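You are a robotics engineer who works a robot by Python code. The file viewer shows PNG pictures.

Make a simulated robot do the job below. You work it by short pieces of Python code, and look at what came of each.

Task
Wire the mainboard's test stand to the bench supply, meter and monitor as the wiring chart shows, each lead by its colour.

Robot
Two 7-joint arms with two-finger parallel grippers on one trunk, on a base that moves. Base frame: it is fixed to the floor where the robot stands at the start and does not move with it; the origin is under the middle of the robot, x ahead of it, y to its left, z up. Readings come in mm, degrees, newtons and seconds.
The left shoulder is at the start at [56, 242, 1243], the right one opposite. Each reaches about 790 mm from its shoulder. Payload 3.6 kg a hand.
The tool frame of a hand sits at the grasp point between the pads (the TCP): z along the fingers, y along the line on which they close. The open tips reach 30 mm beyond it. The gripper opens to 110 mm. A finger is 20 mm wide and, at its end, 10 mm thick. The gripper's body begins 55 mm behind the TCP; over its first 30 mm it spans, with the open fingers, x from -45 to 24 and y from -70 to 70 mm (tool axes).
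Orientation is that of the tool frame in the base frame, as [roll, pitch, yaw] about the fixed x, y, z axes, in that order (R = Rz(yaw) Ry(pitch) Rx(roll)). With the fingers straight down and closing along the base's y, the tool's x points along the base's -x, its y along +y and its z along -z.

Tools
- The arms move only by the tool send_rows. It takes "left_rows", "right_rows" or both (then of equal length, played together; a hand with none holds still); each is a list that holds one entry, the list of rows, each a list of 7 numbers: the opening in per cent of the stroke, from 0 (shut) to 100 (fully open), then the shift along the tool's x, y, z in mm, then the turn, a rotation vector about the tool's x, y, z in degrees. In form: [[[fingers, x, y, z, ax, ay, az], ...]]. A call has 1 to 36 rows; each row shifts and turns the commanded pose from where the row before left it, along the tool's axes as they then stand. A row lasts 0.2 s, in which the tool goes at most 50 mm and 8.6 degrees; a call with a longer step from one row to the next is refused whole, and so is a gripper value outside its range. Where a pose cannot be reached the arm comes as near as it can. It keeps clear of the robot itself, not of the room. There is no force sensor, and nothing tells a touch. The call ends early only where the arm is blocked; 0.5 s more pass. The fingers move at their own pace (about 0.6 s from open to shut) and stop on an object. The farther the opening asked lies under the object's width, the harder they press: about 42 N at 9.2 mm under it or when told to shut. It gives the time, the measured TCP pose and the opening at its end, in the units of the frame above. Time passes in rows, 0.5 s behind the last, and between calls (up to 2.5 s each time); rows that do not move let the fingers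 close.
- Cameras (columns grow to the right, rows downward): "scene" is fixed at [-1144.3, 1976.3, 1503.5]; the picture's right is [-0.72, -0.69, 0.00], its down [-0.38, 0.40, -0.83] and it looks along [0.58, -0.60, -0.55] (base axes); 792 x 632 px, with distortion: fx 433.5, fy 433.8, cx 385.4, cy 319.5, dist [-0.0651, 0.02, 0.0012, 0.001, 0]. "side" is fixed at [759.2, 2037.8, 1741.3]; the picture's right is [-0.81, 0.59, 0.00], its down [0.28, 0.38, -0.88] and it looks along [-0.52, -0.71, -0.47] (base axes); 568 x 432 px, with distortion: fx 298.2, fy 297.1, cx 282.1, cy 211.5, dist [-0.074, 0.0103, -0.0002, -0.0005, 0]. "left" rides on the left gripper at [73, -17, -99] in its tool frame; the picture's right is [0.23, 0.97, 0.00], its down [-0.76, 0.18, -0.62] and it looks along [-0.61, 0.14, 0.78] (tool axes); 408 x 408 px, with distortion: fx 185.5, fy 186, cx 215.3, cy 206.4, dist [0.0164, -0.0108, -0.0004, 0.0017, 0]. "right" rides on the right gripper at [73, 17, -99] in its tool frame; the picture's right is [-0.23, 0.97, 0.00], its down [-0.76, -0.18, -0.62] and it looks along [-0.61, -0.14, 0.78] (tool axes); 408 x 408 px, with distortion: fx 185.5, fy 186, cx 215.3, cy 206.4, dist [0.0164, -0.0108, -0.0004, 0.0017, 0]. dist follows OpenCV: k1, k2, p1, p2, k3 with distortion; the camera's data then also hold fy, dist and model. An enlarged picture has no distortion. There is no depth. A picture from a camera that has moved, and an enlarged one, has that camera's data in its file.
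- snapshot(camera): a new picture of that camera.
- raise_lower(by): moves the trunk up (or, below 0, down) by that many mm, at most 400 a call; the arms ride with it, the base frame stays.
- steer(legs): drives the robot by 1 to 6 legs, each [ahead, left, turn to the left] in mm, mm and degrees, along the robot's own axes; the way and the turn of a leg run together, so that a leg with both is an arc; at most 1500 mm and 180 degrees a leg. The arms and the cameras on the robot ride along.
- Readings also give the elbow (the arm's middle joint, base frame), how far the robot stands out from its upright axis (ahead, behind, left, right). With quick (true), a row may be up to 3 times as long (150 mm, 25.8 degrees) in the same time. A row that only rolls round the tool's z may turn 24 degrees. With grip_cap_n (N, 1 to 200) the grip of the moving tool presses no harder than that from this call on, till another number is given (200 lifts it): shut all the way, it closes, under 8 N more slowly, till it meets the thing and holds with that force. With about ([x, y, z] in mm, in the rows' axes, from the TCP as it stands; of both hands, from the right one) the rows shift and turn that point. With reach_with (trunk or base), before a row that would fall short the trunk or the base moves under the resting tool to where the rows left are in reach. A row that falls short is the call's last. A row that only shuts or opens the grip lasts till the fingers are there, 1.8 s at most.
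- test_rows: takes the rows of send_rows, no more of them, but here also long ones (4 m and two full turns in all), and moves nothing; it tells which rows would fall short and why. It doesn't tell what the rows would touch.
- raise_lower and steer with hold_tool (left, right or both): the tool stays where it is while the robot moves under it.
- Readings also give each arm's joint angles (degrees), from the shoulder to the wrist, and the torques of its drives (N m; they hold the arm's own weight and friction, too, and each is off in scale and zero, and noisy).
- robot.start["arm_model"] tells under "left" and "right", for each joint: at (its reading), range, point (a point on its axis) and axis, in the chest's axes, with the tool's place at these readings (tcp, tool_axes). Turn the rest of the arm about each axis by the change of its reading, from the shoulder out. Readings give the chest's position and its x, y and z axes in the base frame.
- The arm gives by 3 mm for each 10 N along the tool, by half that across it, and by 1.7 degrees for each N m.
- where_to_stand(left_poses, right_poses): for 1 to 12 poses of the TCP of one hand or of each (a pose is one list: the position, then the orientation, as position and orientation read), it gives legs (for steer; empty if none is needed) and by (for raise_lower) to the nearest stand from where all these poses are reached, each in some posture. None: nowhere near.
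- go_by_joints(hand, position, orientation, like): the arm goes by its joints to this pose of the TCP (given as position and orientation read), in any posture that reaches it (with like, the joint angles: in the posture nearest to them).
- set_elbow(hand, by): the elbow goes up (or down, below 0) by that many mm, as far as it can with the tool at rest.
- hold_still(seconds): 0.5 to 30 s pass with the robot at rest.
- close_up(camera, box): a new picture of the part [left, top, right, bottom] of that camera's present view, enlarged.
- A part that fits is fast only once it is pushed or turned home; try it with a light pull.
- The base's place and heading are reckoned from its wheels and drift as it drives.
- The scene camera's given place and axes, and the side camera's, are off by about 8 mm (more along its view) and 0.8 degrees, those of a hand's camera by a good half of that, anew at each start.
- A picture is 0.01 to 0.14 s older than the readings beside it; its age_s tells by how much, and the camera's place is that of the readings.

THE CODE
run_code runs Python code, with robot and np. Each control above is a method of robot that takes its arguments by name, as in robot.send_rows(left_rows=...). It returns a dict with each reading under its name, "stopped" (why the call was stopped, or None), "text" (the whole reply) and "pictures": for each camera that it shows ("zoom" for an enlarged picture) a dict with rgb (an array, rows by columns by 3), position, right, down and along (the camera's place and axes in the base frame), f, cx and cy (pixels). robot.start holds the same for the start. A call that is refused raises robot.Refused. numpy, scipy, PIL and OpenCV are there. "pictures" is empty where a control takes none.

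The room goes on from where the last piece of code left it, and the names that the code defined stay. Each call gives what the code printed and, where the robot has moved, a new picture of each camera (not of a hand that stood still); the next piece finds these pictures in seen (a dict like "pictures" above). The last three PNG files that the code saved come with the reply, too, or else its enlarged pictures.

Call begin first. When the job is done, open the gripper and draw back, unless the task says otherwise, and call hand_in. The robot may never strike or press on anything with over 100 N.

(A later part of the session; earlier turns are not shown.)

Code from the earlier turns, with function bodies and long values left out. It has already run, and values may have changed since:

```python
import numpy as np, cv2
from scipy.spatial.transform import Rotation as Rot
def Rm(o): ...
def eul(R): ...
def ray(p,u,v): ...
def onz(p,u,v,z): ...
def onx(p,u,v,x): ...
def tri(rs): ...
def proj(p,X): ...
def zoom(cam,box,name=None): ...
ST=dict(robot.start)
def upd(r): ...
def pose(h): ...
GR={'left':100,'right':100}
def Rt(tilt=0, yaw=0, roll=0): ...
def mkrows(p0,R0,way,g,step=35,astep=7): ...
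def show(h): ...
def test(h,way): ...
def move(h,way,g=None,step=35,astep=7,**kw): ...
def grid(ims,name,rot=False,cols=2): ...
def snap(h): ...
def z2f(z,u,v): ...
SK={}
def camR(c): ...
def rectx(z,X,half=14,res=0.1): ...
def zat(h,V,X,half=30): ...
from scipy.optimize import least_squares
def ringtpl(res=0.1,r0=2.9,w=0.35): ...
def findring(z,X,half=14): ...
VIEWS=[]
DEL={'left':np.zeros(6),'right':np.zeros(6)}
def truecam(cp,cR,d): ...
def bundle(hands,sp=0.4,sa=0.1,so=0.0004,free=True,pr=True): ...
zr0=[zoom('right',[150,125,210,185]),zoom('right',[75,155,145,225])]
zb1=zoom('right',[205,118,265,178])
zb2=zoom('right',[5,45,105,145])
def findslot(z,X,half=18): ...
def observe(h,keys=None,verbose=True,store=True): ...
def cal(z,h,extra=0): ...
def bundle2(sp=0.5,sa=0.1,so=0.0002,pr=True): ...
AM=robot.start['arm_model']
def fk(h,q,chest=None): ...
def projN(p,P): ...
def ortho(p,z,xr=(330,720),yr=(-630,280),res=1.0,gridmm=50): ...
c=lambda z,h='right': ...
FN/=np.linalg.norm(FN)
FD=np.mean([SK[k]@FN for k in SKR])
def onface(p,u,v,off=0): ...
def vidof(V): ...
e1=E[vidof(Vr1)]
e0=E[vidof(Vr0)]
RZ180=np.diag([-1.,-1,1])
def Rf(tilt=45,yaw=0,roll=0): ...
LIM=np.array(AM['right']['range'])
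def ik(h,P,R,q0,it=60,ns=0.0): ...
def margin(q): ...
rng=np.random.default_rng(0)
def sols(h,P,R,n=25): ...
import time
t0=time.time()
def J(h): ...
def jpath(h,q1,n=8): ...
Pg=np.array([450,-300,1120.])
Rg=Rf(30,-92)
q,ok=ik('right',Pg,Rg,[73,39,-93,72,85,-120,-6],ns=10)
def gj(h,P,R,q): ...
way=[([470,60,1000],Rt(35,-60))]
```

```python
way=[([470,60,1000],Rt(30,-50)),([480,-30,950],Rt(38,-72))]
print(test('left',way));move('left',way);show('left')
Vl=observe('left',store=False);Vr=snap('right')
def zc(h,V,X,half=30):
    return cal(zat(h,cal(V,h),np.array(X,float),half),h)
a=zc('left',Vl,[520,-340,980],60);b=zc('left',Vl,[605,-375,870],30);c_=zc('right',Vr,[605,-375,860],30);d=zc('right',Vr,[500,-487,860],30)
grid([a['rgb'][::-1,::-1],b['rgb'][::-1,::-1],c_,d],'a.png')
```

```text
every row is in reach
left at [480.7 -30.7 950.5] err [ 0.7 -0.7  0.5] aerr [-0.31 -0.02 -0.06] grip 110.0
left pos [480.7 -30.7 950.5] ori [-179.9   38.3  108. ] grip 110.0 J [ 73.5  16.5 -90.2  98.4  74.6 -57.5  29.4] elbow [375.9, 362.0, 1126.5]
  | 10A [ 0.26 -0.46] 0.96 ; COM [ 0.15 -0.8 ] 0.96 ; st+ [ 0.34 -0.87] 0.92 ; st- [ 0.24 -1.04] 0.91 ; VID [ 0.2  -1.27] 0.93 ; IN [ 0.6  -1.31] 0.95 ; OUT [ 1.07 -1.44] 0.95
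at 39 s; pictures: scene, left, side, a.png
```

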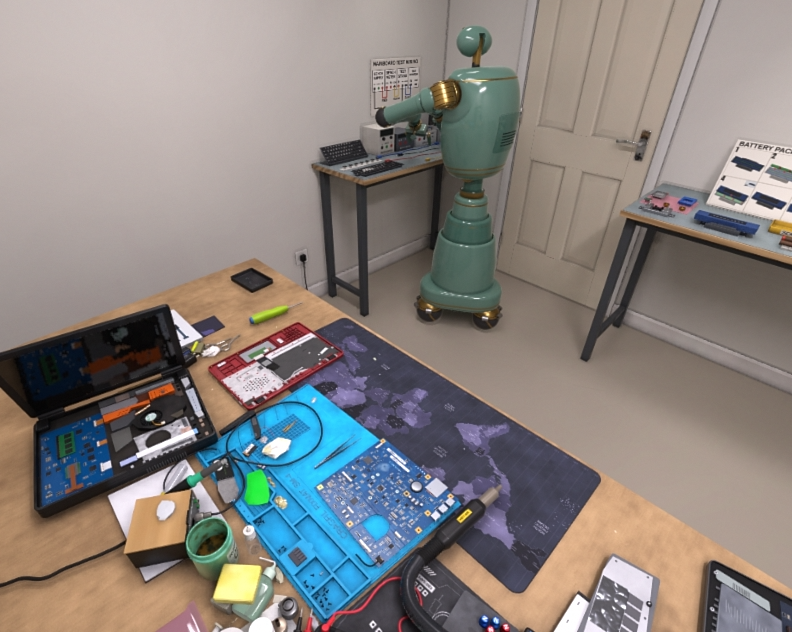

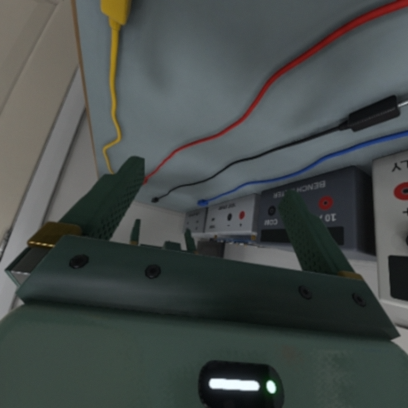

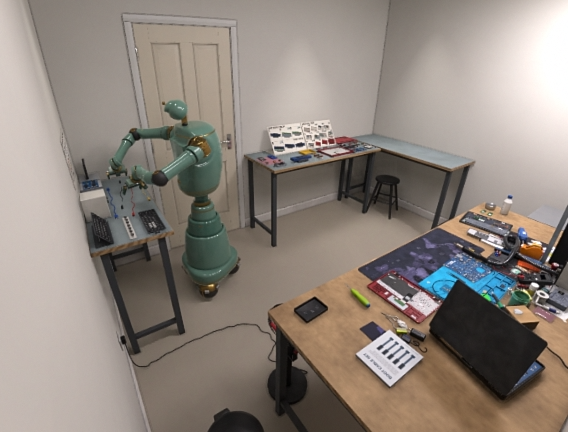

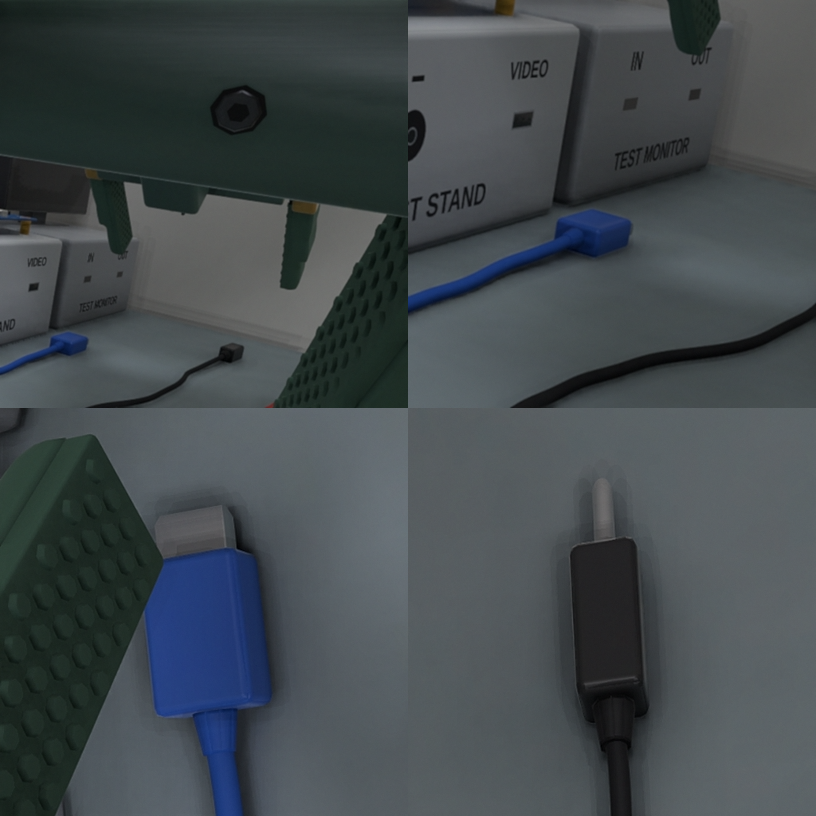

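```python
def fib(n):
    i=np.arange(n)+0.5;ph=np.arccos(1-2*i/n);th=np.pi*(1+5**0.5)*i
    return np.c_[np.cos(th)*np.sin(ph),np.sin(th)*np.sin(ph),np.cos(ph)]
SPH=fib(400)
DIM={'blue':np.array([30,21,11.5,1.5,9,13.9,4.5]),'ban':np.array([32,13,13,1.5,16,4,4])}
def kind(col): return 'blue' if col=='blue' else 'ban'
def bodypts(d):
    L,W,H,r=d[:4];return np.array([-L/2,0,0])+np.sign(SPH)*(np.array([L,W,H])/2-r)+r*SPH
def tippts(d,k):
    l,w,h=d[4:7]
    if k=='ban':
        P=SPH*w/2;P=P.copy();P[:,0]=np.where(SPH[:,0]>0,P[:,0]+l-w/2,0);return P
    o=[]
    for sy in(-1,1):
        for sz in(-1,1): o+=[[0,sy*w/2,sz*h/2],[l-1.5,sy*w/2,sz*h/2],[l,sy*(w/2-0.8),sz*(h/2-0.8)]]
    return np.array(o,float)
def pj(z,P):
    c=(P-z['position'])@camR(z);return np.c_[z['f']*c[:,0]/c[:,2]+z['cx'],z['f']*c[:,1]/c[:,2]+z['cy']]
def sil(z,Pw,step=4):
    uv=pj(z,Pw);hi=cv2.convexHull(uv.astype('f4'),returnPoints=False)[:,0];ce=uv[hi].mean(0);o=[];acc=0
    for a,b in zip(hi,np.roll(hi,-1)):
        e=uv[b]-uv[a];l=np.linalg.norm(e)
        if l<1e-6: continue
        n=np.array([e[1],-e[0]])/l
        if n@(uv[a]-ce)<0:n=-n
        while acc<l: o.append((a,b,acc/l,n[0],n[1]));acc+=step
        acc-=l
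    return np.array(o),uv[hi]
def iscol(c,col):
    r,g,b=c[...,0],c[...,1],c[...,2]
    if col=='blue': return (b>r*1.6+8)&(b>g*1.3)
    if col=='red': return (r>g*1.8+5)
    if col=='yellow': return (r>b*1.7+8)&(g>b*1.4)&(r>g)
    if col=='black': return (c.max(-1)<62)&(g<r*1.18+3)&(b<r*1.22+3)
def edges(z,S_,Pw,col,rngpx,part):
    a=S_[:,0].astype(int);b=S_[:,1].astype(int);t=S_[:,2:3];n=S_[:,3:5]
    uv=pj(z,Pw[a]*(1-t)+Pw[b]*t);s=np.arange(-rngpx-4,rngpx+4.01,0.5)
    X=uv[:,None,:]+s[None,:,None]*n[:,None,:]
    im=z.setdefault('sm',cv2.GaussianBlur(z['rgb'].astype('f4'),(0,0),0.7))
    pr=cv2.remap(im,X[...,0].astype('f4'),X[...,1].astype('f4'),cv2.INTER_LINEAR)
    ins=(X.min(1).min(1)>1)&(X.max(1).max(1)<im.shape[0]-2)
    g=np.zeros(pr.shape[:2]);g[:,2:-2]=np.linalg.norm(pr[:,4:]-pr[:,:-4],axis=2)
    ci=np.roll(pr,6,1);co=np.roll(pr,-6,1)
    grn=lambda c:(c[...,1]>c[...,0]*1.3+3)&(c[...,1]>c[...,2]*1.1)
    if part==0: ok=iscol(ci,col)&~iscol(co,col)&~grn(co)
    else: ok=~iscol(ci,col)&~iscol(co,col)&~grn(co)&~grn(ci)
    ok[:,:8]=False;ok[:,-8:]=False
    sc=g*ok*np.exp(-(s/rngpx)**2/2);k=sc.argmax(1);I=np.arange(len(k));good=ins&(sc[I,k]>(8 if part==0 else 10))
    k=np.clip(k,3,len(s)-4);w=np.stack([g[I,k+j] for j in range(-3,4)],1)**2
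    off=s[k]+(w*np.arange(-3,4)*0.5).sum(1)/(w.sum(1)+1e-9)
    return S_[good],(uv+off[:,None]*n)[good]
def fitplug(zs,col,p0,R0,prior=(5,5,5,8,8,8),fitdim=False,voff=0,usetip=True,sched=(20,12,7,4,3,3),pr=True):
    k=kind(col);d0=DIM[k].copy();nv=len(zs)
    x=np.zeros(6+7+2*nv);prior=np.array(prior,float)
    def st(x): return p0+R0@x[:3],R0@Rot.from_rotvec(np.radians(x[3:6])).as_matrix(),d0+x[6:13]
    def PW(x):
        p,R,d=st(x);return [p+bodypts(d)@R.T,p+tippts(d,k)@R.T]
    for rp in sched:
        Ps=PW(x);M=[]
        for i,z in enumerate(zs):
            zz_=dict(z);z.setdefault('sm',cv2.GaussianBlur(z['rgb'].astype('f4'),(0,0),0.7));zz_['sm']=z['sm'];zz_['cx']=z['cx']+x[13+2*i];zz_['cy']=z['cy']+x[14+2*i]
            hb=None
            for part in ([0,1] if usetip and rp<=7 else [0]):
                S_,hull=sil(zz_,Ps[part],4 if part==0 else 3)
                if part==0: hb=hull.astype('f4')
                S2,uv=edges(zz_,S_,Ps[part],col,rp,part)
                if part==1 and len(uv):
                    keep=np.array([cv2.pointPolygonTest(hb,(float(u),float(v)),True)<-3 for u,v in uv]);S2,uv=S2[keep],uv[keep]
                if len(uv): M.append((i,part,S2,uv))
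        def f(x):
            Ps=PW(x);r=[]
            for i,part,S2,uv in M:
                a=S2[:,0].astype(int);b=S2[:,1].astype(int);t=S2[:,2:3]
                q=pj(zs[i],Ps[part][a]*(1-t)+Ps[part][b]*t)+x[13+2*i:15+2*i]
                r.append(((q-uv)*S2[:,3:5]).sum(1)*(0.5 if part==0 else 0.3))
            r+=[x[:6]/prior,x[6:13]/(np.array([3,3,3,1,3,1,1]) if fitdim else 1e-3),x[13:]/max(voff,1e-3)]
            return np.concatenate(r)
        s=least_squares(f,x,loss='soft_l1',f_scale=0.5,x_scale='jac',max_nfev=15);x=s.x
    p,R,d=st(x);ims=[]
    for i,z in enumerate(zs):
        im=z['rgb'].copy()
        for P_ in PW(x):
            uv=pj(z,P_)+x[13+2*i:15+2*i];h=cv2.convexHull(uv.astype('f4'))
            cv2.polylines(im,[(h*16).astype(np.int32)],True,(0,255,0),1,cv2.LINE_AA,4)
        for j,part,S2,uv in M:
            if j==i:
                for u,v in uv: im[int(round(v)),int(round(u))]=(255,255,255)
        ims.append(im)
    n=sum(len(m[3]) for m in M)
    if pr: print('plug',col,'p',p,'eul',eul(R),'n',[(m[0],m[1],len(m[3])) for m in M],'med res px %.2f'%(2*np.median(np.abs(s.fun[:n]))),('dims %s voff %s'%(d,x[13:]) if fitdim else ''))
    return p,R,d,ims
def Rz(a): return Rot.from_euler('z',a,degrees=True).as_matrix()
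zs=[cal(zr0[0],'right',e0),cal(zb1,'right',e1),b,c_]
pb,Rb,db,ims=fitplug(zs,'blue',np.array([604,-388,859.5]),Rz(-92),prior=(5,5,5,2,2,8),fitdim=True,voff=3)
zs=[cal(zb2,'right',e1),d]
pk,Rk,dk,ims2=fitplug(zs,'black',np.array([498,-498,860.]),Rz(-97),prior=(5,5,5,2,2,8),fitdim=True,voff=3)
grid(ims+ims2,'a.png')
```

```text
plug blue p [ 606.74 -388.03  856.04] eul [  0.97   0.19 -92.61] n [(0, 0, 83), (0, 1, 23), (1, 0, 138), (1, 1, 48), (2, 0, 49), (3, 0, 108), (3, 1, 50)] med res px 0.22 dims [29.68 19.78 11.79  2.09  9.   13.9   4.08] voff [-0.74  2.76 -0.2   6.68  0.91  0.04 -0.28  1.71]
plug black p [ 499.58 -500.73  858.03] eul [  1.17  -0.8  -99.05] n [(0, 0, 69), (0, 1, 33), (1, 0, 82), (1, 1, 39)] med res px 0.30 dims [32.72 12.03 12.46  1.27 16.07  3.9   4.  ] voff [-0.82  0.56 -1.83  5.97]
at 39 s; pictures: a.png
```

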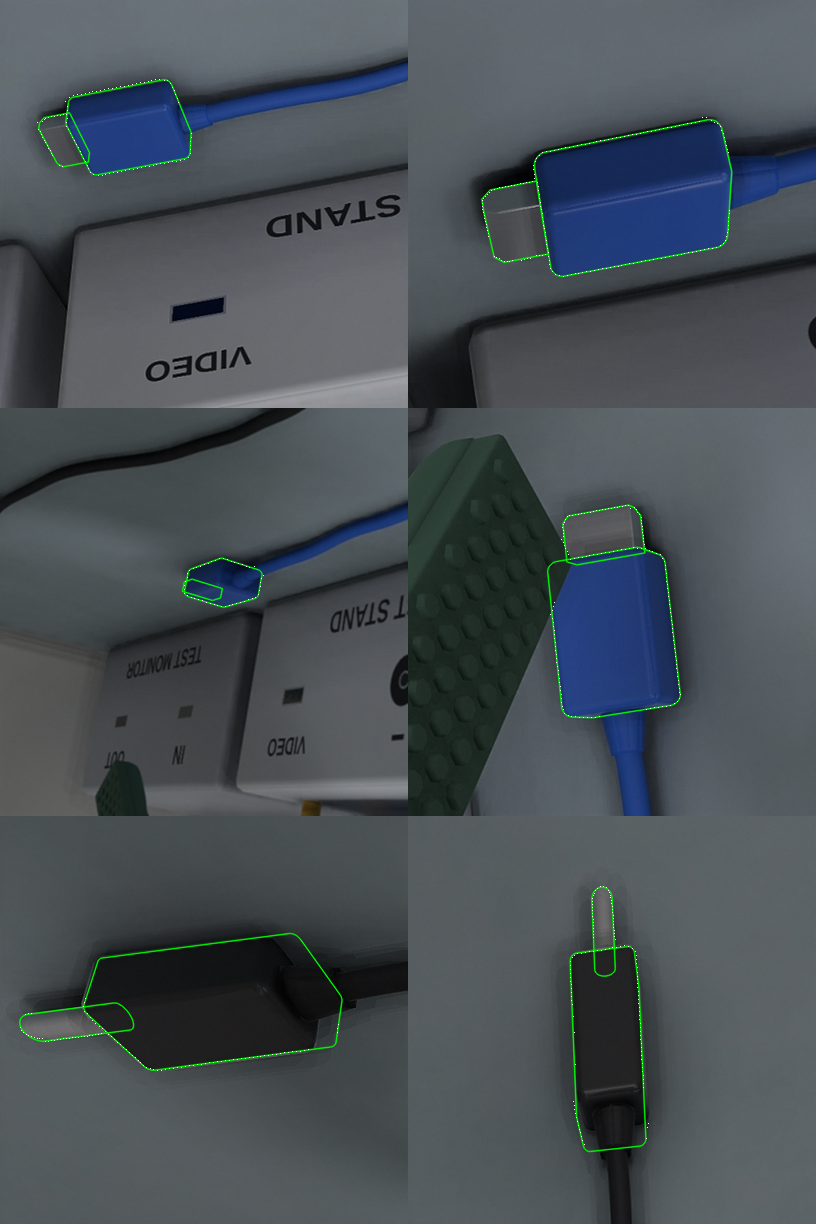

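```python
def pnp(h,V,sp=0.6,sa=0.1,so=0.00025,pr=True):
    if not V['obs']: 
        V['E']=np.zeros(6);return V['E']
    def f(e):
        cp,cR=truecam(np.array(V['position']),camR(V),DEL[h]+e);r=[]
        for k,uv in V['obs']:
            c=(SK[k]-cp)@cR;r+=list((c[:2]/c[2]-uv)/np.hypot(so,0.06/c[2]))
        return np.r_[r,e[:3]/sp,e[3:]/sa]
    s=least_squares(f,np.zeros(6),loss='soft_l1',f_scale=2);V['E']=s.x
    if pr: print('  pnp',h,s.x,'maxres',np.abs(s.fun[:-6]).max().round(2),[k for k,_ in V['obs']])
    return s.x
def locate(h,keys=None,verbose=False):
    V=observe(h,keys,verbose=verbose,store=False);pnp(h,V);V['h']=h;return V
def zc(h,V,X,half=30):
    e=V.get('E',0);z=zat(h,cal(V,h,e),np.array(X,float),half)
    return None if z is None else cal(z,h,e)
Vl=locate('left');Vr=locate('right',verbose=True)
DIM['blue']=np.array([30,20,12,2,9,13.9,4.45]);DIM['ban']=np.array([28,12,12,1.3,16,4,4])
zs=[cal(zr0[0],'right',e0),cal(zb1,'right',e1),zc('left',Vl,[605,-375,860]),zc('right',Vr,[605,-375,860])]
pb,Rb,db,ims=fitplug(zs,'blue',pb,Rz(-92.6),prior=(5,5,5,2,2,8),fitdim=True,voff=0.7)
zs=[cal(zb2,'right',e1),zc('right',Vr,[500,-487,860]),zc('left',Vl,[500,-487,860])]
pk,Rk,dk,ims2=fitplug(zs,'black',pk,Rz(-99),prior=(5,5,5,2,2,8),fitdim=True,voff=0.7)
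grid(ims2,'a.png')
```

```text
pnp left [ 0.14  0.11  0.03 -0.12 -0.06 -0.03] maxres 0.68 ['10A', 'COM', 'st+', 'st-', 'VID', 'IN', 'OUT']
  | IN [ 1.13 -0.83] 0.93 ; OUT [2.04 0.23] 0.93
  pnp right [-0.67 -0.59 -0.41 -0.03 -0.05  0.35] maxres 1.35 ['IN', 'OUT']
plug blue p [ 606.99 -388.31  857.09] eul [  0.99   0.05 -92.85] n [(0, 0, 83), (0, 1, 23), (1, 0, 138), (1, 1, 48), (2, 0, 49), (3, 0, 106), (3, 1, 48)] med res px 0.24 dims [29.65 19.69 11.9   2.06  8.99 13.89  4.12] voff [ 0.05 -0.59  0.36 -0.04  0.08  0.21 -1.58 -1.16]
plug black p [ 499.72 -501.16  857.43] eul [  0.16  -0.7  -98.46] n [(0, 0, 68), (0, 1, 33), (1, 0, 25), (1, 1, 27), (2, 0, 35)] med res px 0.26 dims [29.36 12.47 13.55  1.77 16.29  4.04  4.  ] voff [-0.26  0.5  -0.07  2.92 -1.04 -0.25]
at 39 s; pictures: a.png
```

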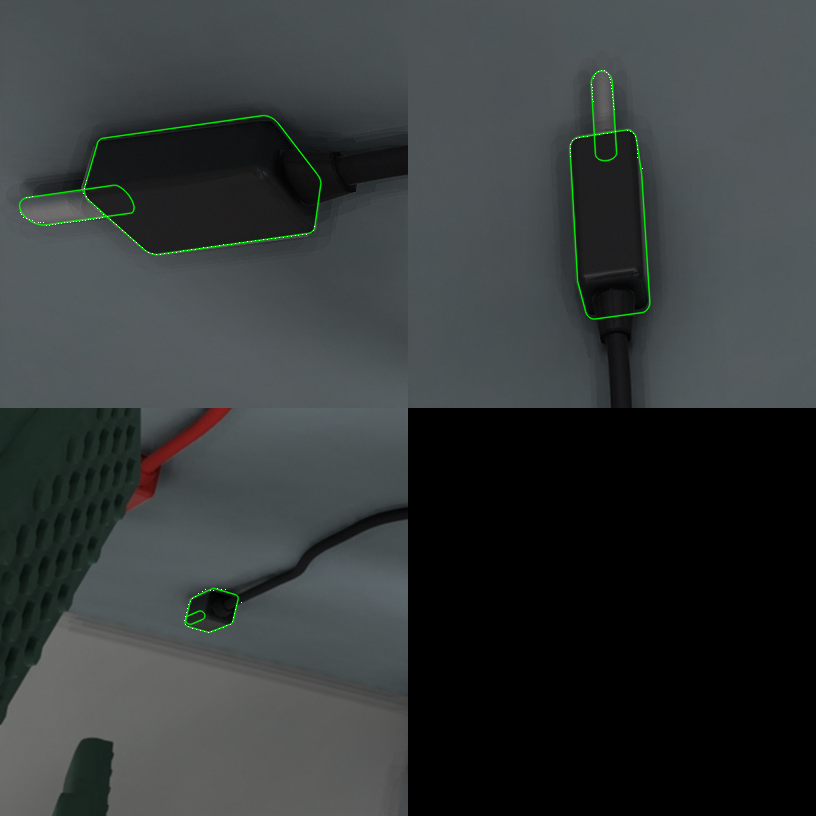

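```python
TZ=851.0
NOM={}
for h in ['left','right']:
    Ws=[W for W in VIEWS if W['h']==h]
    off=np.mean([W['R'].T@(W['cp']-W['p']) for W in Ws],0);Rr=Rot.from_matrix(np.array([W['R'].T@W['cR'] for W in Ws])).mean().as_matrix()
    NOM[h]=(off,Rr);print(h,len(Ws),off,np.std([W['R'].T@(W['cp']-W['p']) for W in Ws],0),Rr.round(4).tolist(),np.degrees(np.std([Rot.from_matrix(Rr.T@W['R'].T@W['cR']).as_rotvec() for W in Ws],0)))
def toolcam(h,z):
    cp,cR=truecam(NOM[h][0],NOM[h][1],DEL[h]);y=dict(z);y['position']=cp;y['right'],y['down'],y['along']=cR.T;return y
ims=[];FZ={}
for h,boxes in [('right',[[105,165,165,225],[270,135,330,195]]),('left',[[100,140,160,200],[262,175,322,235]])]:
    for bx,sy in zip(boxes,[-1,1]):
        z=toolcam(h,zoom(h,bx));FZ[h,sy]=z;im=z['rgb'].copy()
        P_=np.array([[10,55*sy,0],[10,55*sy,30],[-10,55*sy,30],[-10,55*sy,0]],float)
        cv2.polylines(im,[(pj(z,P_)*16).astype(np.int32)],False,(255,0,0),1,cv2.LINE_AA,4)
        P_=np.array([[10,65*sy,20],[10,65*sy,30],[10,55*sy,30]],float)
        cv2.polylines(im,[(pj(z,P_)*16).astype(np.int32)],False,(255,255,0),1,cv2.LINE_AA,4)
        ims.append(im)
grid(ims,'a.png')
```

```text
left 9 [ 72.75 -17.5  -97.76] [0.47 0.84 0.52] [[0.2278, -0.7614, -0.607], [0.9737, 0.1774, 0.1428], [-0.001, -0.6236, 0.7818]] [0.06 0.1  0.1 ]
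right 10 [ 73.15  17.64 -98.09] [0.68 0.72 1.11] [[-0.2277, -0.7614, -0.607], [0.9737, -0.1778, -0.1421], [0.0003, -0.6234, 0.7819]] [0.08 0.05 0.1 ]
at 39 s; pictures: a.png
```

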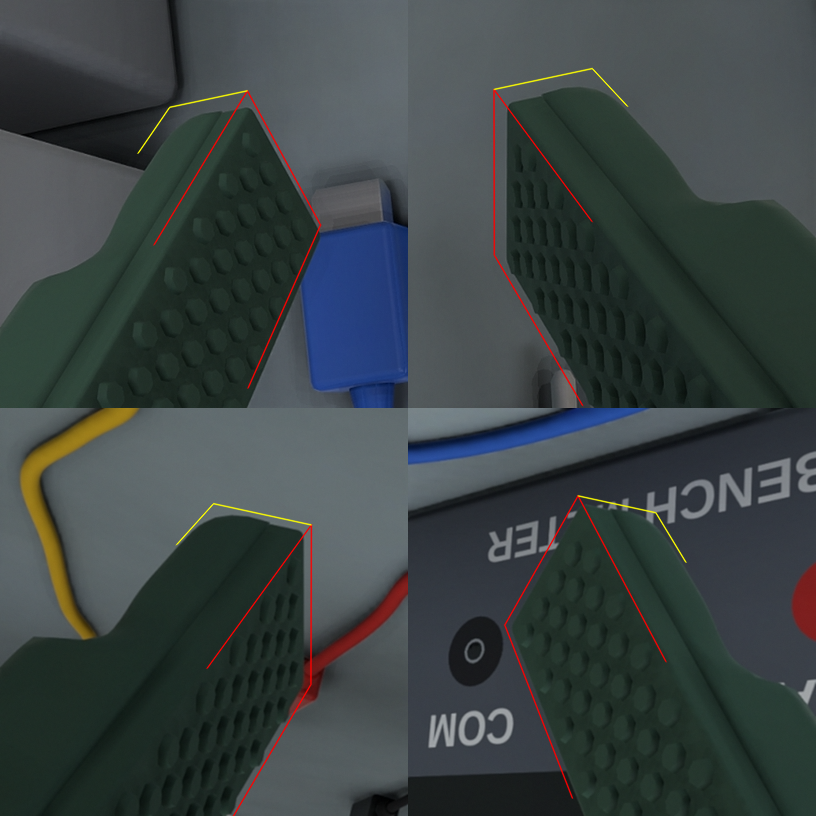

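```python
AZ=np.degrees(np.arctan2(FN[1],FN[0]))
Rr=Rf(45,AZ-90)
Cc=pb+Rb@[-19,10+2.3,0];Cc[2]=TZ+6
Pr=Cc-Rr@[-10,-55,30];print(Cc,Pr,'rail gap',FD-(Pr+Rr@[0,-70,-55])@FN)
way=[(Pr+[-25,0,45],Rr),(Pr+[-8,0,30],Rr)]
print(test('right',way));move('right',way)
move('right',[(Pr+[0,0,22],Rr)],step=10);show('right')
Vl=locate('left');Vr=locate('right',verbose=True)
grid([zc('left',Vl,[610,-340,890],35)['rgb'][::-1,::-1],zc('right',Vr,[610,-375,860],45)],'a.png')
```

```text
[ 620.22 -369.95  857.  ] [ 565.84 -353.6   885.28] rail gap 6.872258880844129
every row is in reach
right at [ 556.3 -351.4  915.3] err [-1.54  2.2   0.02] aerr [-0.09  0.22  0.1 ] grip 109.9
right at [ 568.2 -355.1  906.5] err [ 2.36 -1.5  -0.78] aerr [ 0.09 -0.22 -0.28] grip 109.9
right pos [ 568.2 -355.1  906.5] ori [-179.7  -44.9  -92.8] grip 109.9 J [  86.9   36.3 -115.3   72.    95.2 -110.4   -5.6] elbow [357.4, -347.0, 1190.6]
  pnp left [-0.1   0.14  0.1  -0.12 -0.02 -0.04] maxres 0.67 ['10A', 'COM', 'st+', 'st-']
  | IN [ 0.4  -2.81] 0.90
  pnp right [-0.87 -0.98 -1.26  0.11 -0.1   0.  ] maxres 0.15 ['IN']
at 41 s; pictures: scene, right, side, a.png
```

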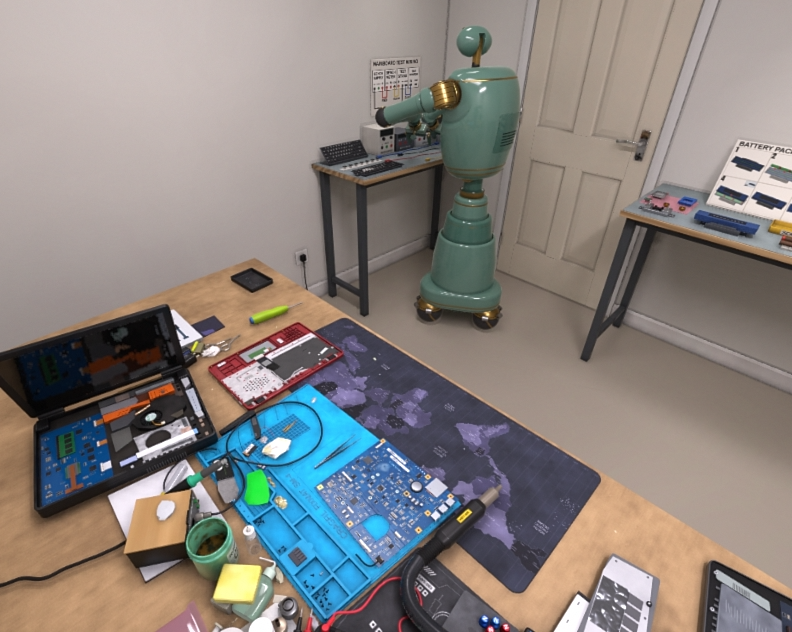

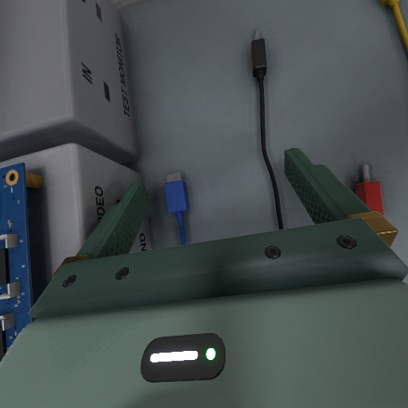

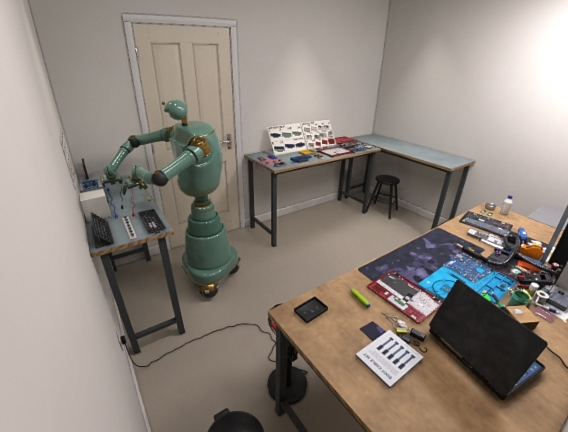

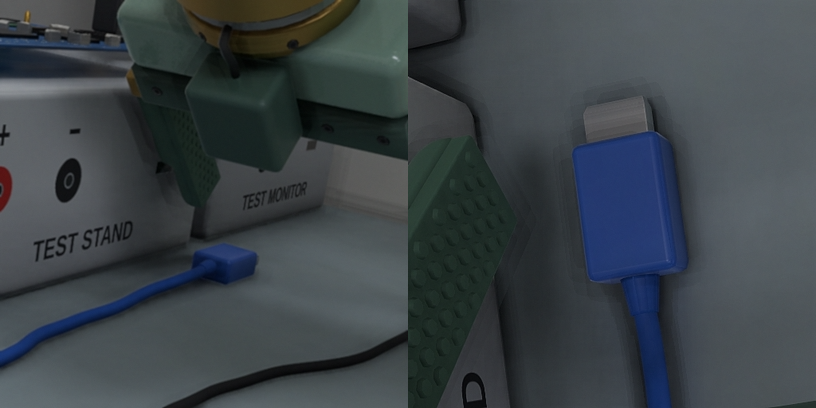

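```python
def tcp_from_cam(h,V,useE=False):
    cp,cR=np.array(V['position']),camR(V)
    if useE:
        cp,cR=truecam(cp,cR,DEL[h]+V['E']);o,Rn=truecam(NOM[h][0],NOM[h][1],DEL[h])
    else: o,Rn=NOM[h]
    R=cR@Rn.T;return cp-R@o,R
def blend(a,b,g):
    return a[0]+g*(b[0]-a[0]),Rot.from_rotvec(g*Rot.from_matrix(b[1]@a[1].T).as_rotvec()).as_matrix()@a[1]
EST={}
def meas(h):
    V=snap(h);return blend(pose(h),tcp_from_cam(h,V),0.55)
for h in ['left','right']:
    upd(robot.hold_still(seconds=0.5));EST[h]=meas(h);print(h,EST[h][0],pose(h)[0],eul(EST[h][1]))
def test(h,way):
    rows=mkrows(*EST[h],way,GR[h],step=45,astep=8)
    if len(rows)>36: rows=mkrows(*EST[h],way,GR[h],step=120,astep=24)
    return robot.test_rows(**{h+'_rows':[rows[:36]]})['text']
def move(h,way,g=None,step=35,astep=7,gain=0.3,settle=1,quiet=False,**kw):
    if g is not None: GR[h]=g
    rows=mkrows(*EST[h],way,GR[h],step,astep)+[[float(GR[h]),0,0,0,0,0,0]]*settle
    for i in range(0,len(rows),36):
        r=upd(robot.send_rows(**{h+'_rows':[rows[i:i+36]]},**kw))
        if r.get('stopped'): break
    m=meas(h);t=(np.array(way[-1][0],float),way[-1][1]);e=m[0]-t[0];ae=np.degrees(Rot.from_matrix(m[1]@t[1].T).as_rotvec())
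    bad=r.get('stopped') or (gain>0 and (np.linalg.norm(e)>3 or np.linalg.norm(ae)>1.5))
    EST[h]=m if bad else blend(t,m,gain)
    if not quiet or bad: print(h,'at',m[0],'err',e,'aerr',ae,'grip',ST[h+'_grip_width'],'J',np.round(J(h)),'RESET' if bad else '')
    return r
def gj(h,P,R,q):
    r=upd(robot.go_by_joints(hand=h,position=[float(a) for a in P],orientation=[float(a) for a in eul(R)],like=[float(a) for a in q]));show(h);EST[h]=meas(h);return r
move('right',[(Pr+[0,0,10],Rr),(Pr,Rr)],step=8)
Vl=locate('left');Vr=snap('right')
grid([zc('left',Vl,[610,-350,870],30)['rgb'][::-1,::-1],zc('right',Vr,[610,-375,860],45)],'a.png')
```

```text
left [480.68 -30.49 950.28] [480.9 -30.6 950.4] [-179.96   38.28  108.1 ]
right [ 567.12 -354.97  906.39] [ 567.8 -355.   906.6] [-179.72  -44.81  -92.74]
right at [ 565.23 -354.32  885.78] err [-0.6  -0.72  0.49] aerr [-0.12  0.2   0.22] grip 109.9 J [  84.   35. -115.   70.   93. -108.   -6.] 
  pnp left [-0.04  0.15  0.03 -0.12 -0.02 -0.04] maxres 0.67 ['10A', 'COM', 'st+', 'st-']
at 44 s; pictures: scene, right, side, a.png
```

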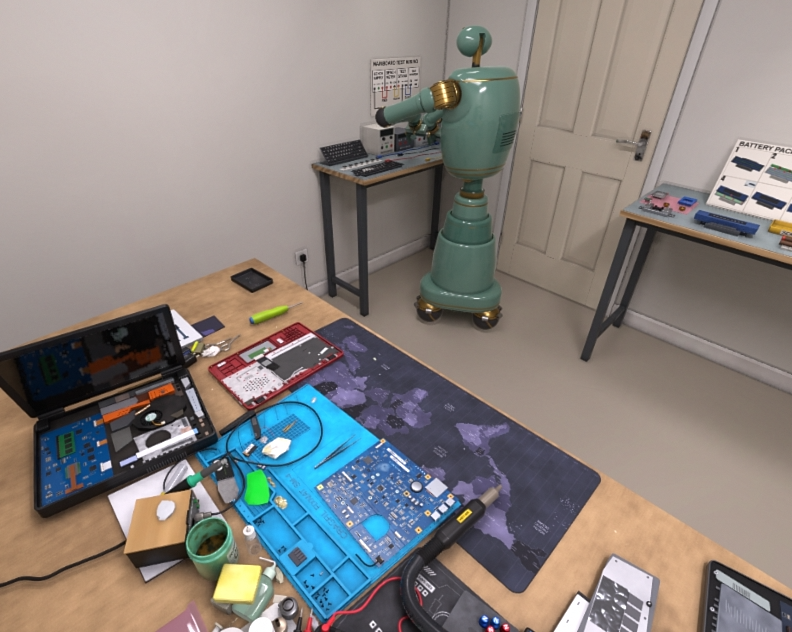

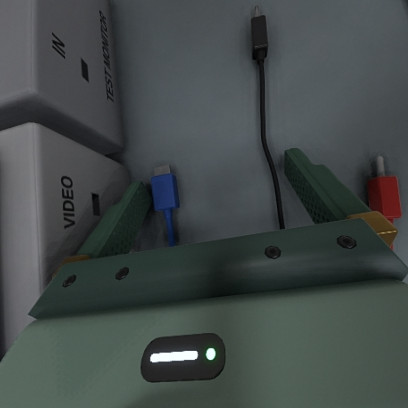

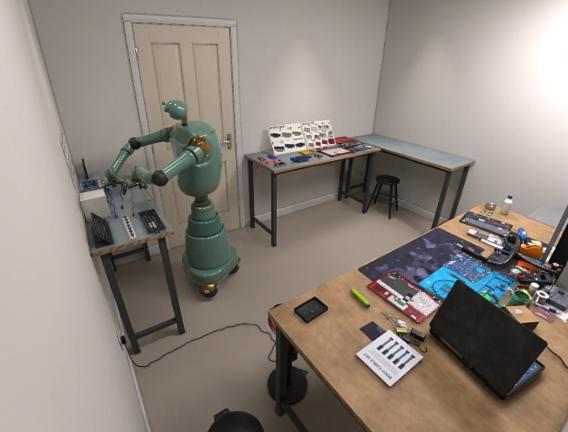

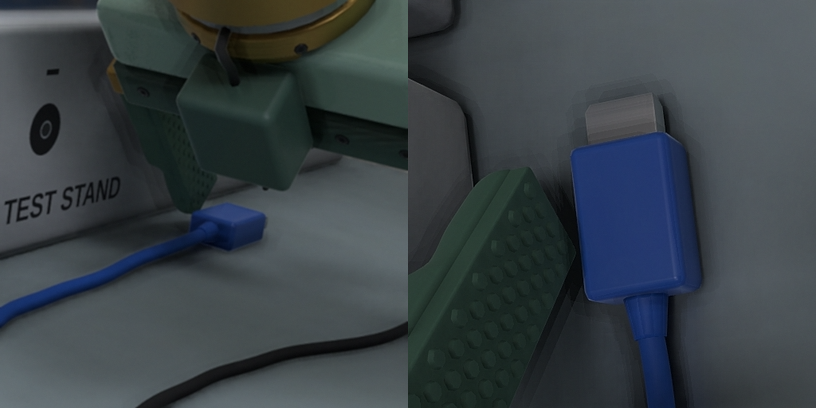

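```python
move('right',[(Pr+[0,0,-1.5],Rr),(Pr+[-46,2,-1.5],Rr)],step=6)
Vl=locate('left');Vr=snap('right')
move('right',[(Pr+[-42,2,-1.5],Rr),(Pr+[-40,2,30],Rr)],step=10)
Vr=snap('right')
zb=zc('right',Vr,[562,-375,860],45)
pb,Rb,_,ims=fitplug([zb],'blue',np.array([560,-388,TZ+6]),Rz(-100),prior=(8,8,0.3,1,1,10),sched=(30,20,12,7,4,3))
grid(ims,'a.png')
```

```text
right at [ 520.32 -352.35  883.42] err [ 0.48 -0.75 -0.36] aerr [-0.07  0.19  0.17] grip 109.9 J [  86.   41. -118.   84.   93. -112.    3.] 
  pnp left [ 0.    0.08  0.03 -0.13 -0.03 -0.05] maxres 0.61 ['10A', 'COM', 'st+', 'st-', 'VID']
right at [ 525.28 -350.96  915.19] err [-0.56  0.65 -0.09] aerr [-0.07  0.14  0.16] grip 109.9 J [  89.   42. -117.   86.   97. -116.    4.] 
plug blue p [ 555.71 -378.87  854.35] eul [   0.8    -0.72 -111.52] n [(0, 0, 103), (0, 1, 42)] med res px 0.27
at 47 s; pictures: scene, right, side, a.png
```

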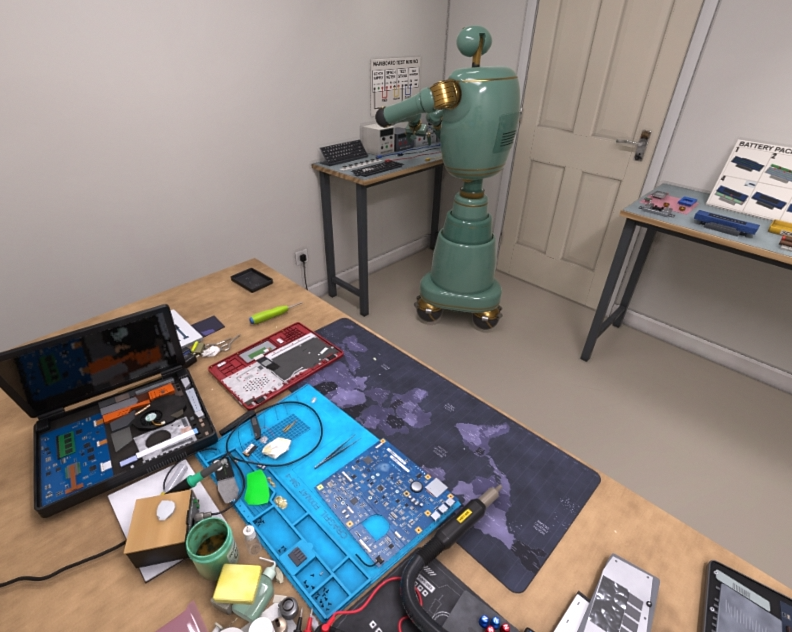

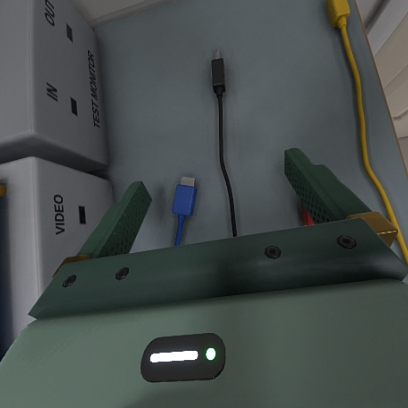

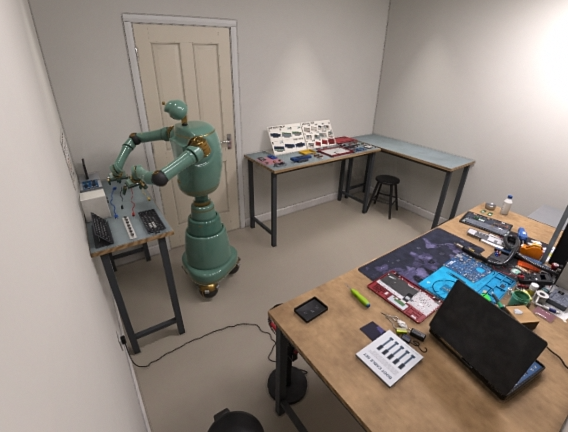

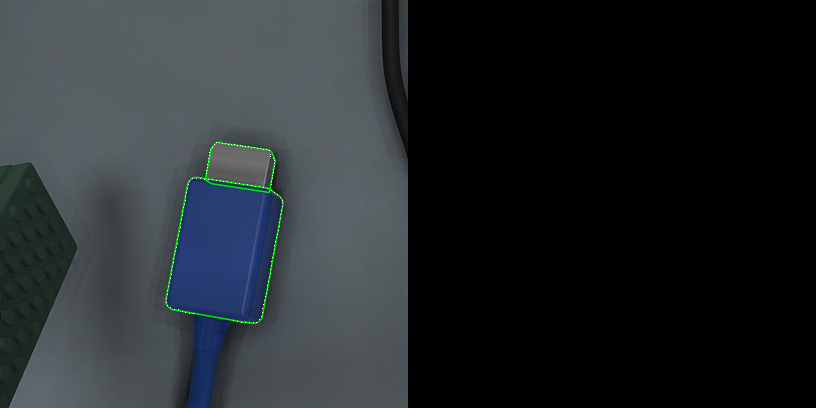

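```python
DIM['blue']=np.array([29.65,19.7,11.9,2,9,13.9,4.2])
pb,Rb,_,ims=fitplug([zb],'blue',np.array([pb[0],pb[1],TZ+6]),Rb,prior=(8,8,0.3,1,1,10),sched=(12,7,4,3))
cen=pb+Rb@[-15,0,0]
Rg=Rf(45,AZ-90);dirv=Rz(AZ-90)@[1,0,0]
Pg=cen+dirv*(15-33.3);Pg[2]=TZ+29.6;print(Pg,'rail gap',FD-(Pg+Rg@[0,-70,-55])@FN)
ins=SK['IN']-FN*(33.3+9+15)+[0,0,23.5]
way=[(Pg+[0,0,30],Rg),(Pg,Rg),(Pg+[-20,0,50],Rg),(np.array([530,-440,925]),Rf(45,-45)),(ins,Rf(45,AZ)),(ins+FN*28,Rf(45,AZ))]
print(test('right',way))
move('right',[(Pg+[0,0,25],Rg)],g=42,step=15)
move('right',[(Pg,Rg)],step=6)
Vl=locate('left');Vr=snap('right')
grid([zc('left',Vl,[560,-350,870],30)['rgb'][::-1,::-1],zc('right',Vr,cen,45)],'a.png')
```

```text
plug blue p [ 555.12 -378.26  856.57] eul [   1.07   -0.78 -111.55] n [(0, 0, 103), (0, 1, 43)] med res px 0.22 
[ 561.36 -346.02  880.6 ] rail gap 11.64602608100472
every row is in reach
right at [ 560.45 -346.35  906.44] err [-0.91 -0.33  0.84] aerr [-0.13 -0.4   0.09] grip 45.9 J [  86.   36. -115.   75.   95. -113.   -3.] 
right at [ 560.99 -346.97  879.93] err [-0.38 -0.95 -0.67] aerr [-0.15 -0.4   0.13] grip 45.9 J [  84.   34. -116.   70.   93. -108.   -4.] 
  pnp left [-0.05  0.14  0.01 -0.13 -0.02 -0.04] maxres 0.65 ['10A', 'COM', 'st+', 'st-']
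at 50 s; pictures: scene, right, side, a.png
```

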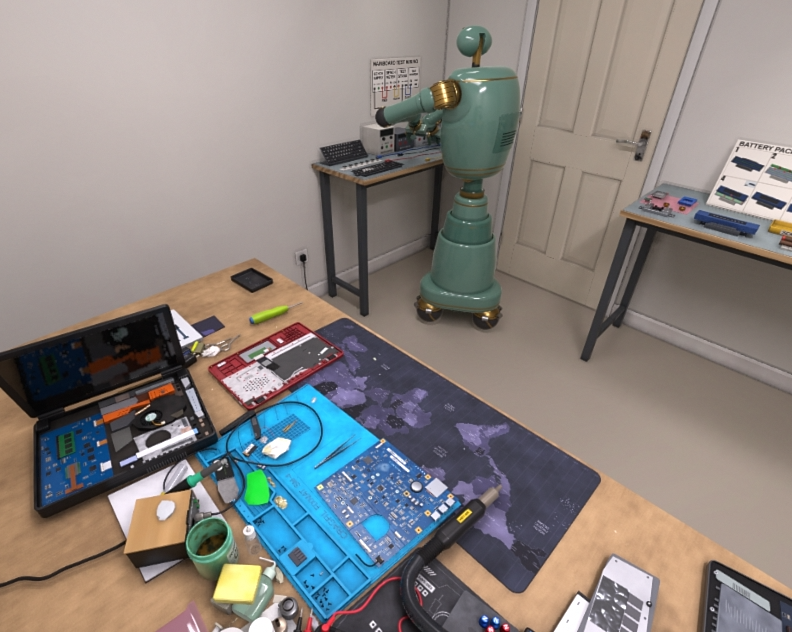

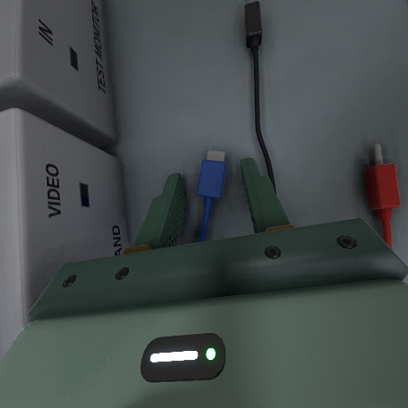

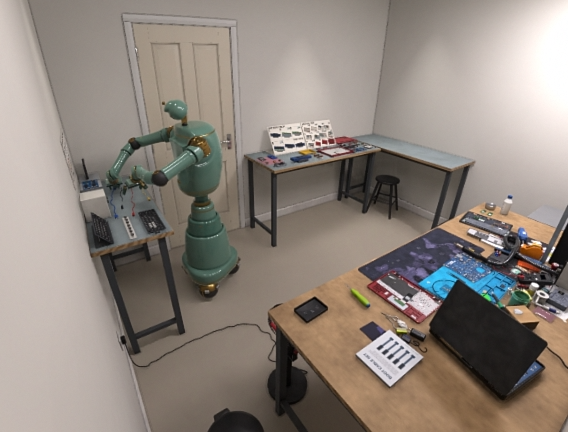

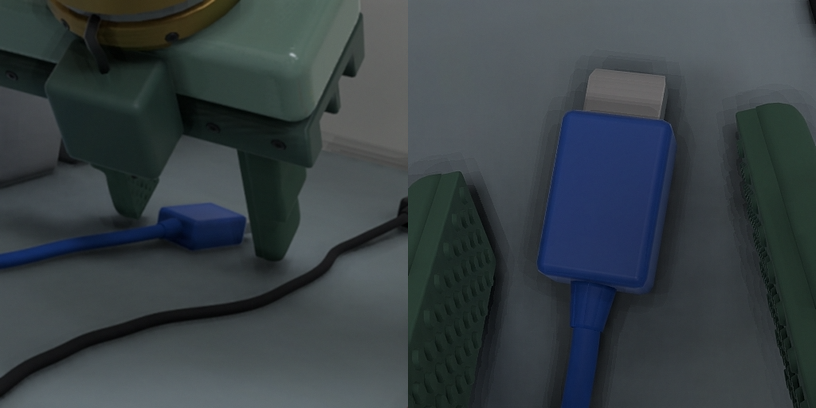

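```python
def grip(h,seq,**kw):
    GR[h]=seq[-1]
    r=upd(robot.send_rows(**{h+'_rows':[[[float(g),0,0,0,0,0,0] for g in seq]]},**kw));print(h,'grip',ST[h+'_grip_width'],ST[h+'_position']);return r
grip('right',[34,28,24,20,16,10,0,0])
def inhand(h,col,guess=None,show_='a.png'):
    V=snap(h);p,R=tcp_from_cam(h,V)
    if guess is None:
        Rp=Rf(45,0).T;guess=(Rp@[33.3,0,-23.5],Rp)
    z=zc(h,V,p+R@(guess[0]+guess[1]@[-6,0,0]),45);z=toolcam(h,z)
    pp,Rp,_,ims=fitplug([z],col,guess[0],guess[1],prior=(4,1.5,1.0,3,3,4),sched=(30,20,12,7,4,3),pr=False)
    R45=Rf(45,0);print('in hand (level frame)',R45@pp,'eul',eul(R45@Rp))
    return (pp,Rp),ims[0]
G,im=inhand('right','blue')
Vl=locate('left')
grid([zc('left',Vl,[560,-350,870],30)['rgb'][::-1,::-1],im],'a.png')
```

```text
right grip 19.0 [559.8, -346.6, 880.9]
in hand (level frame) [ 38.18   0.21 -24.5 ] eul [ 0.32 -1.38  1.43]
  pnp left [-0.08  0.12  0.06 -0.12 -0.02 -0.05] maxres 0.66 ['10A', 'COM', 'st+', 'st-']
at 52 s; pictures: scene, right, side, a.png
```

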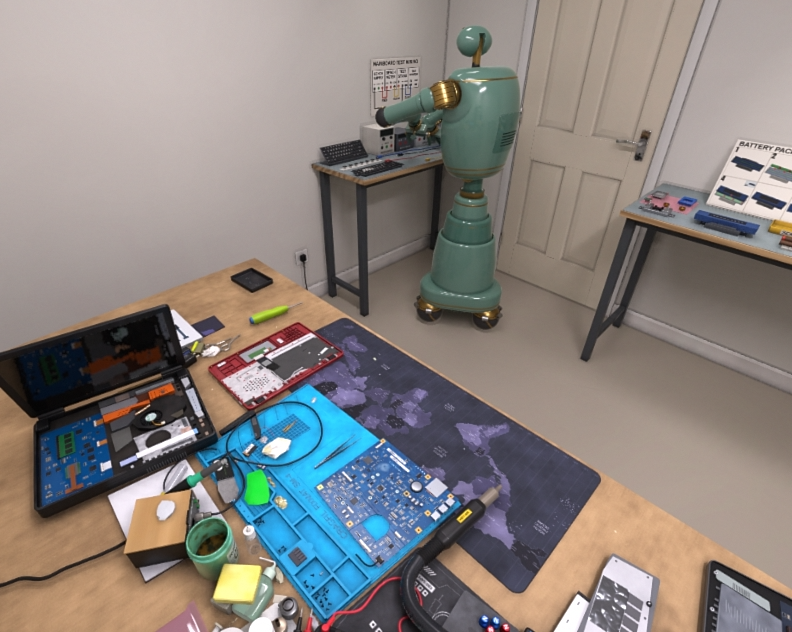

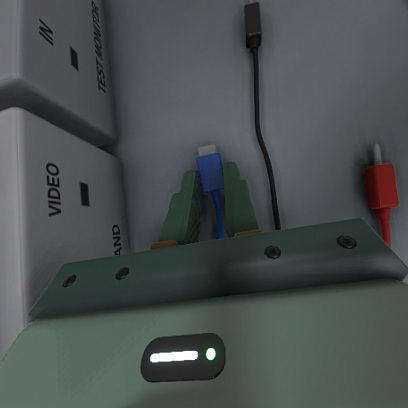

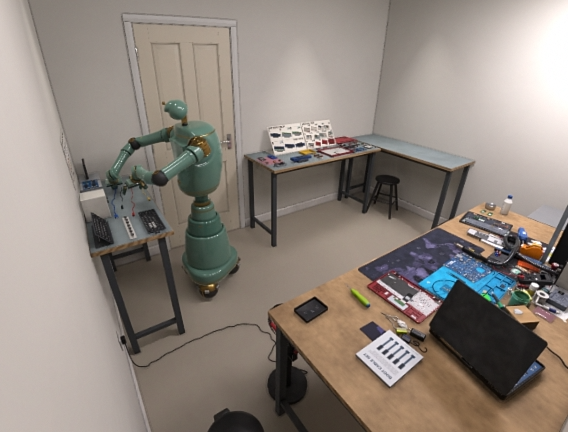

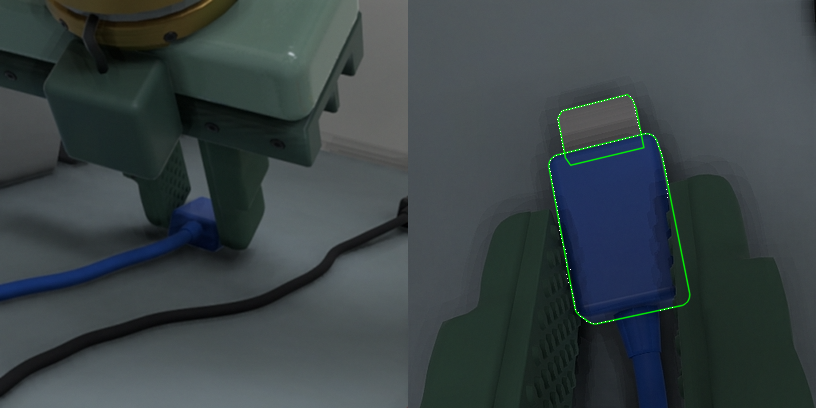

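```python
grip('right',[15,20,23,23])
move('right',[(Pg+dirv*4.5,Rg)],step=3)
grip('right',[20,16,10,0,0])
G,im=inhand('right','blue')
move('right',[(Pg+dirv*6+[-5,0,20],Rg),(np.array([545,-380,925]),Rg)],step=12)
G,im2=inhand('right','blue',G)
Vl=locate('left')
p,R=EST['right']
grid([im,im2,zc('left',Vl,p+R@G[0],30)['rgb'][::-1,::-1]],'a.png',cols=3)
```

```text
right grip 25.1 [559.9, -347.1, 880.5]
right at [ 561.4  -350.44  879.97] err [ 0.21  0.07 -0.63] aerr [-0.2  -0.04  0.04] grip 25.1 J [  84.   35. -116.   70.   93. -108.   -5.] 
right grip 18.6 [561.9, -349.1, 879.5]
in hand (level frame) [ 34.95  -0.25 -24.6 ] eul [-0.05 -1.45  0.47]
right at [ 544.56 -380.47  925.79] err [-0.44 -0.47  0.79] aerr [-0.1  -0.01 -0.01] grip 18.6 J [  90.   43. -116.   81.   95. -113.   -4.] 
in hand (level frame) [ 35.5    0.28 -24.5 ] eul [ 12.76 -31.26  -6.87]
  pnp left [ 0.13  0.12  0.09 -0.12 -0.05 -0.04] maxres 0.75 ['10A', 'COM', 'st+', 'st-', 'VID', 'IN', 'OUT']
at 57 s; pictures: scene, right, side, a.png
```

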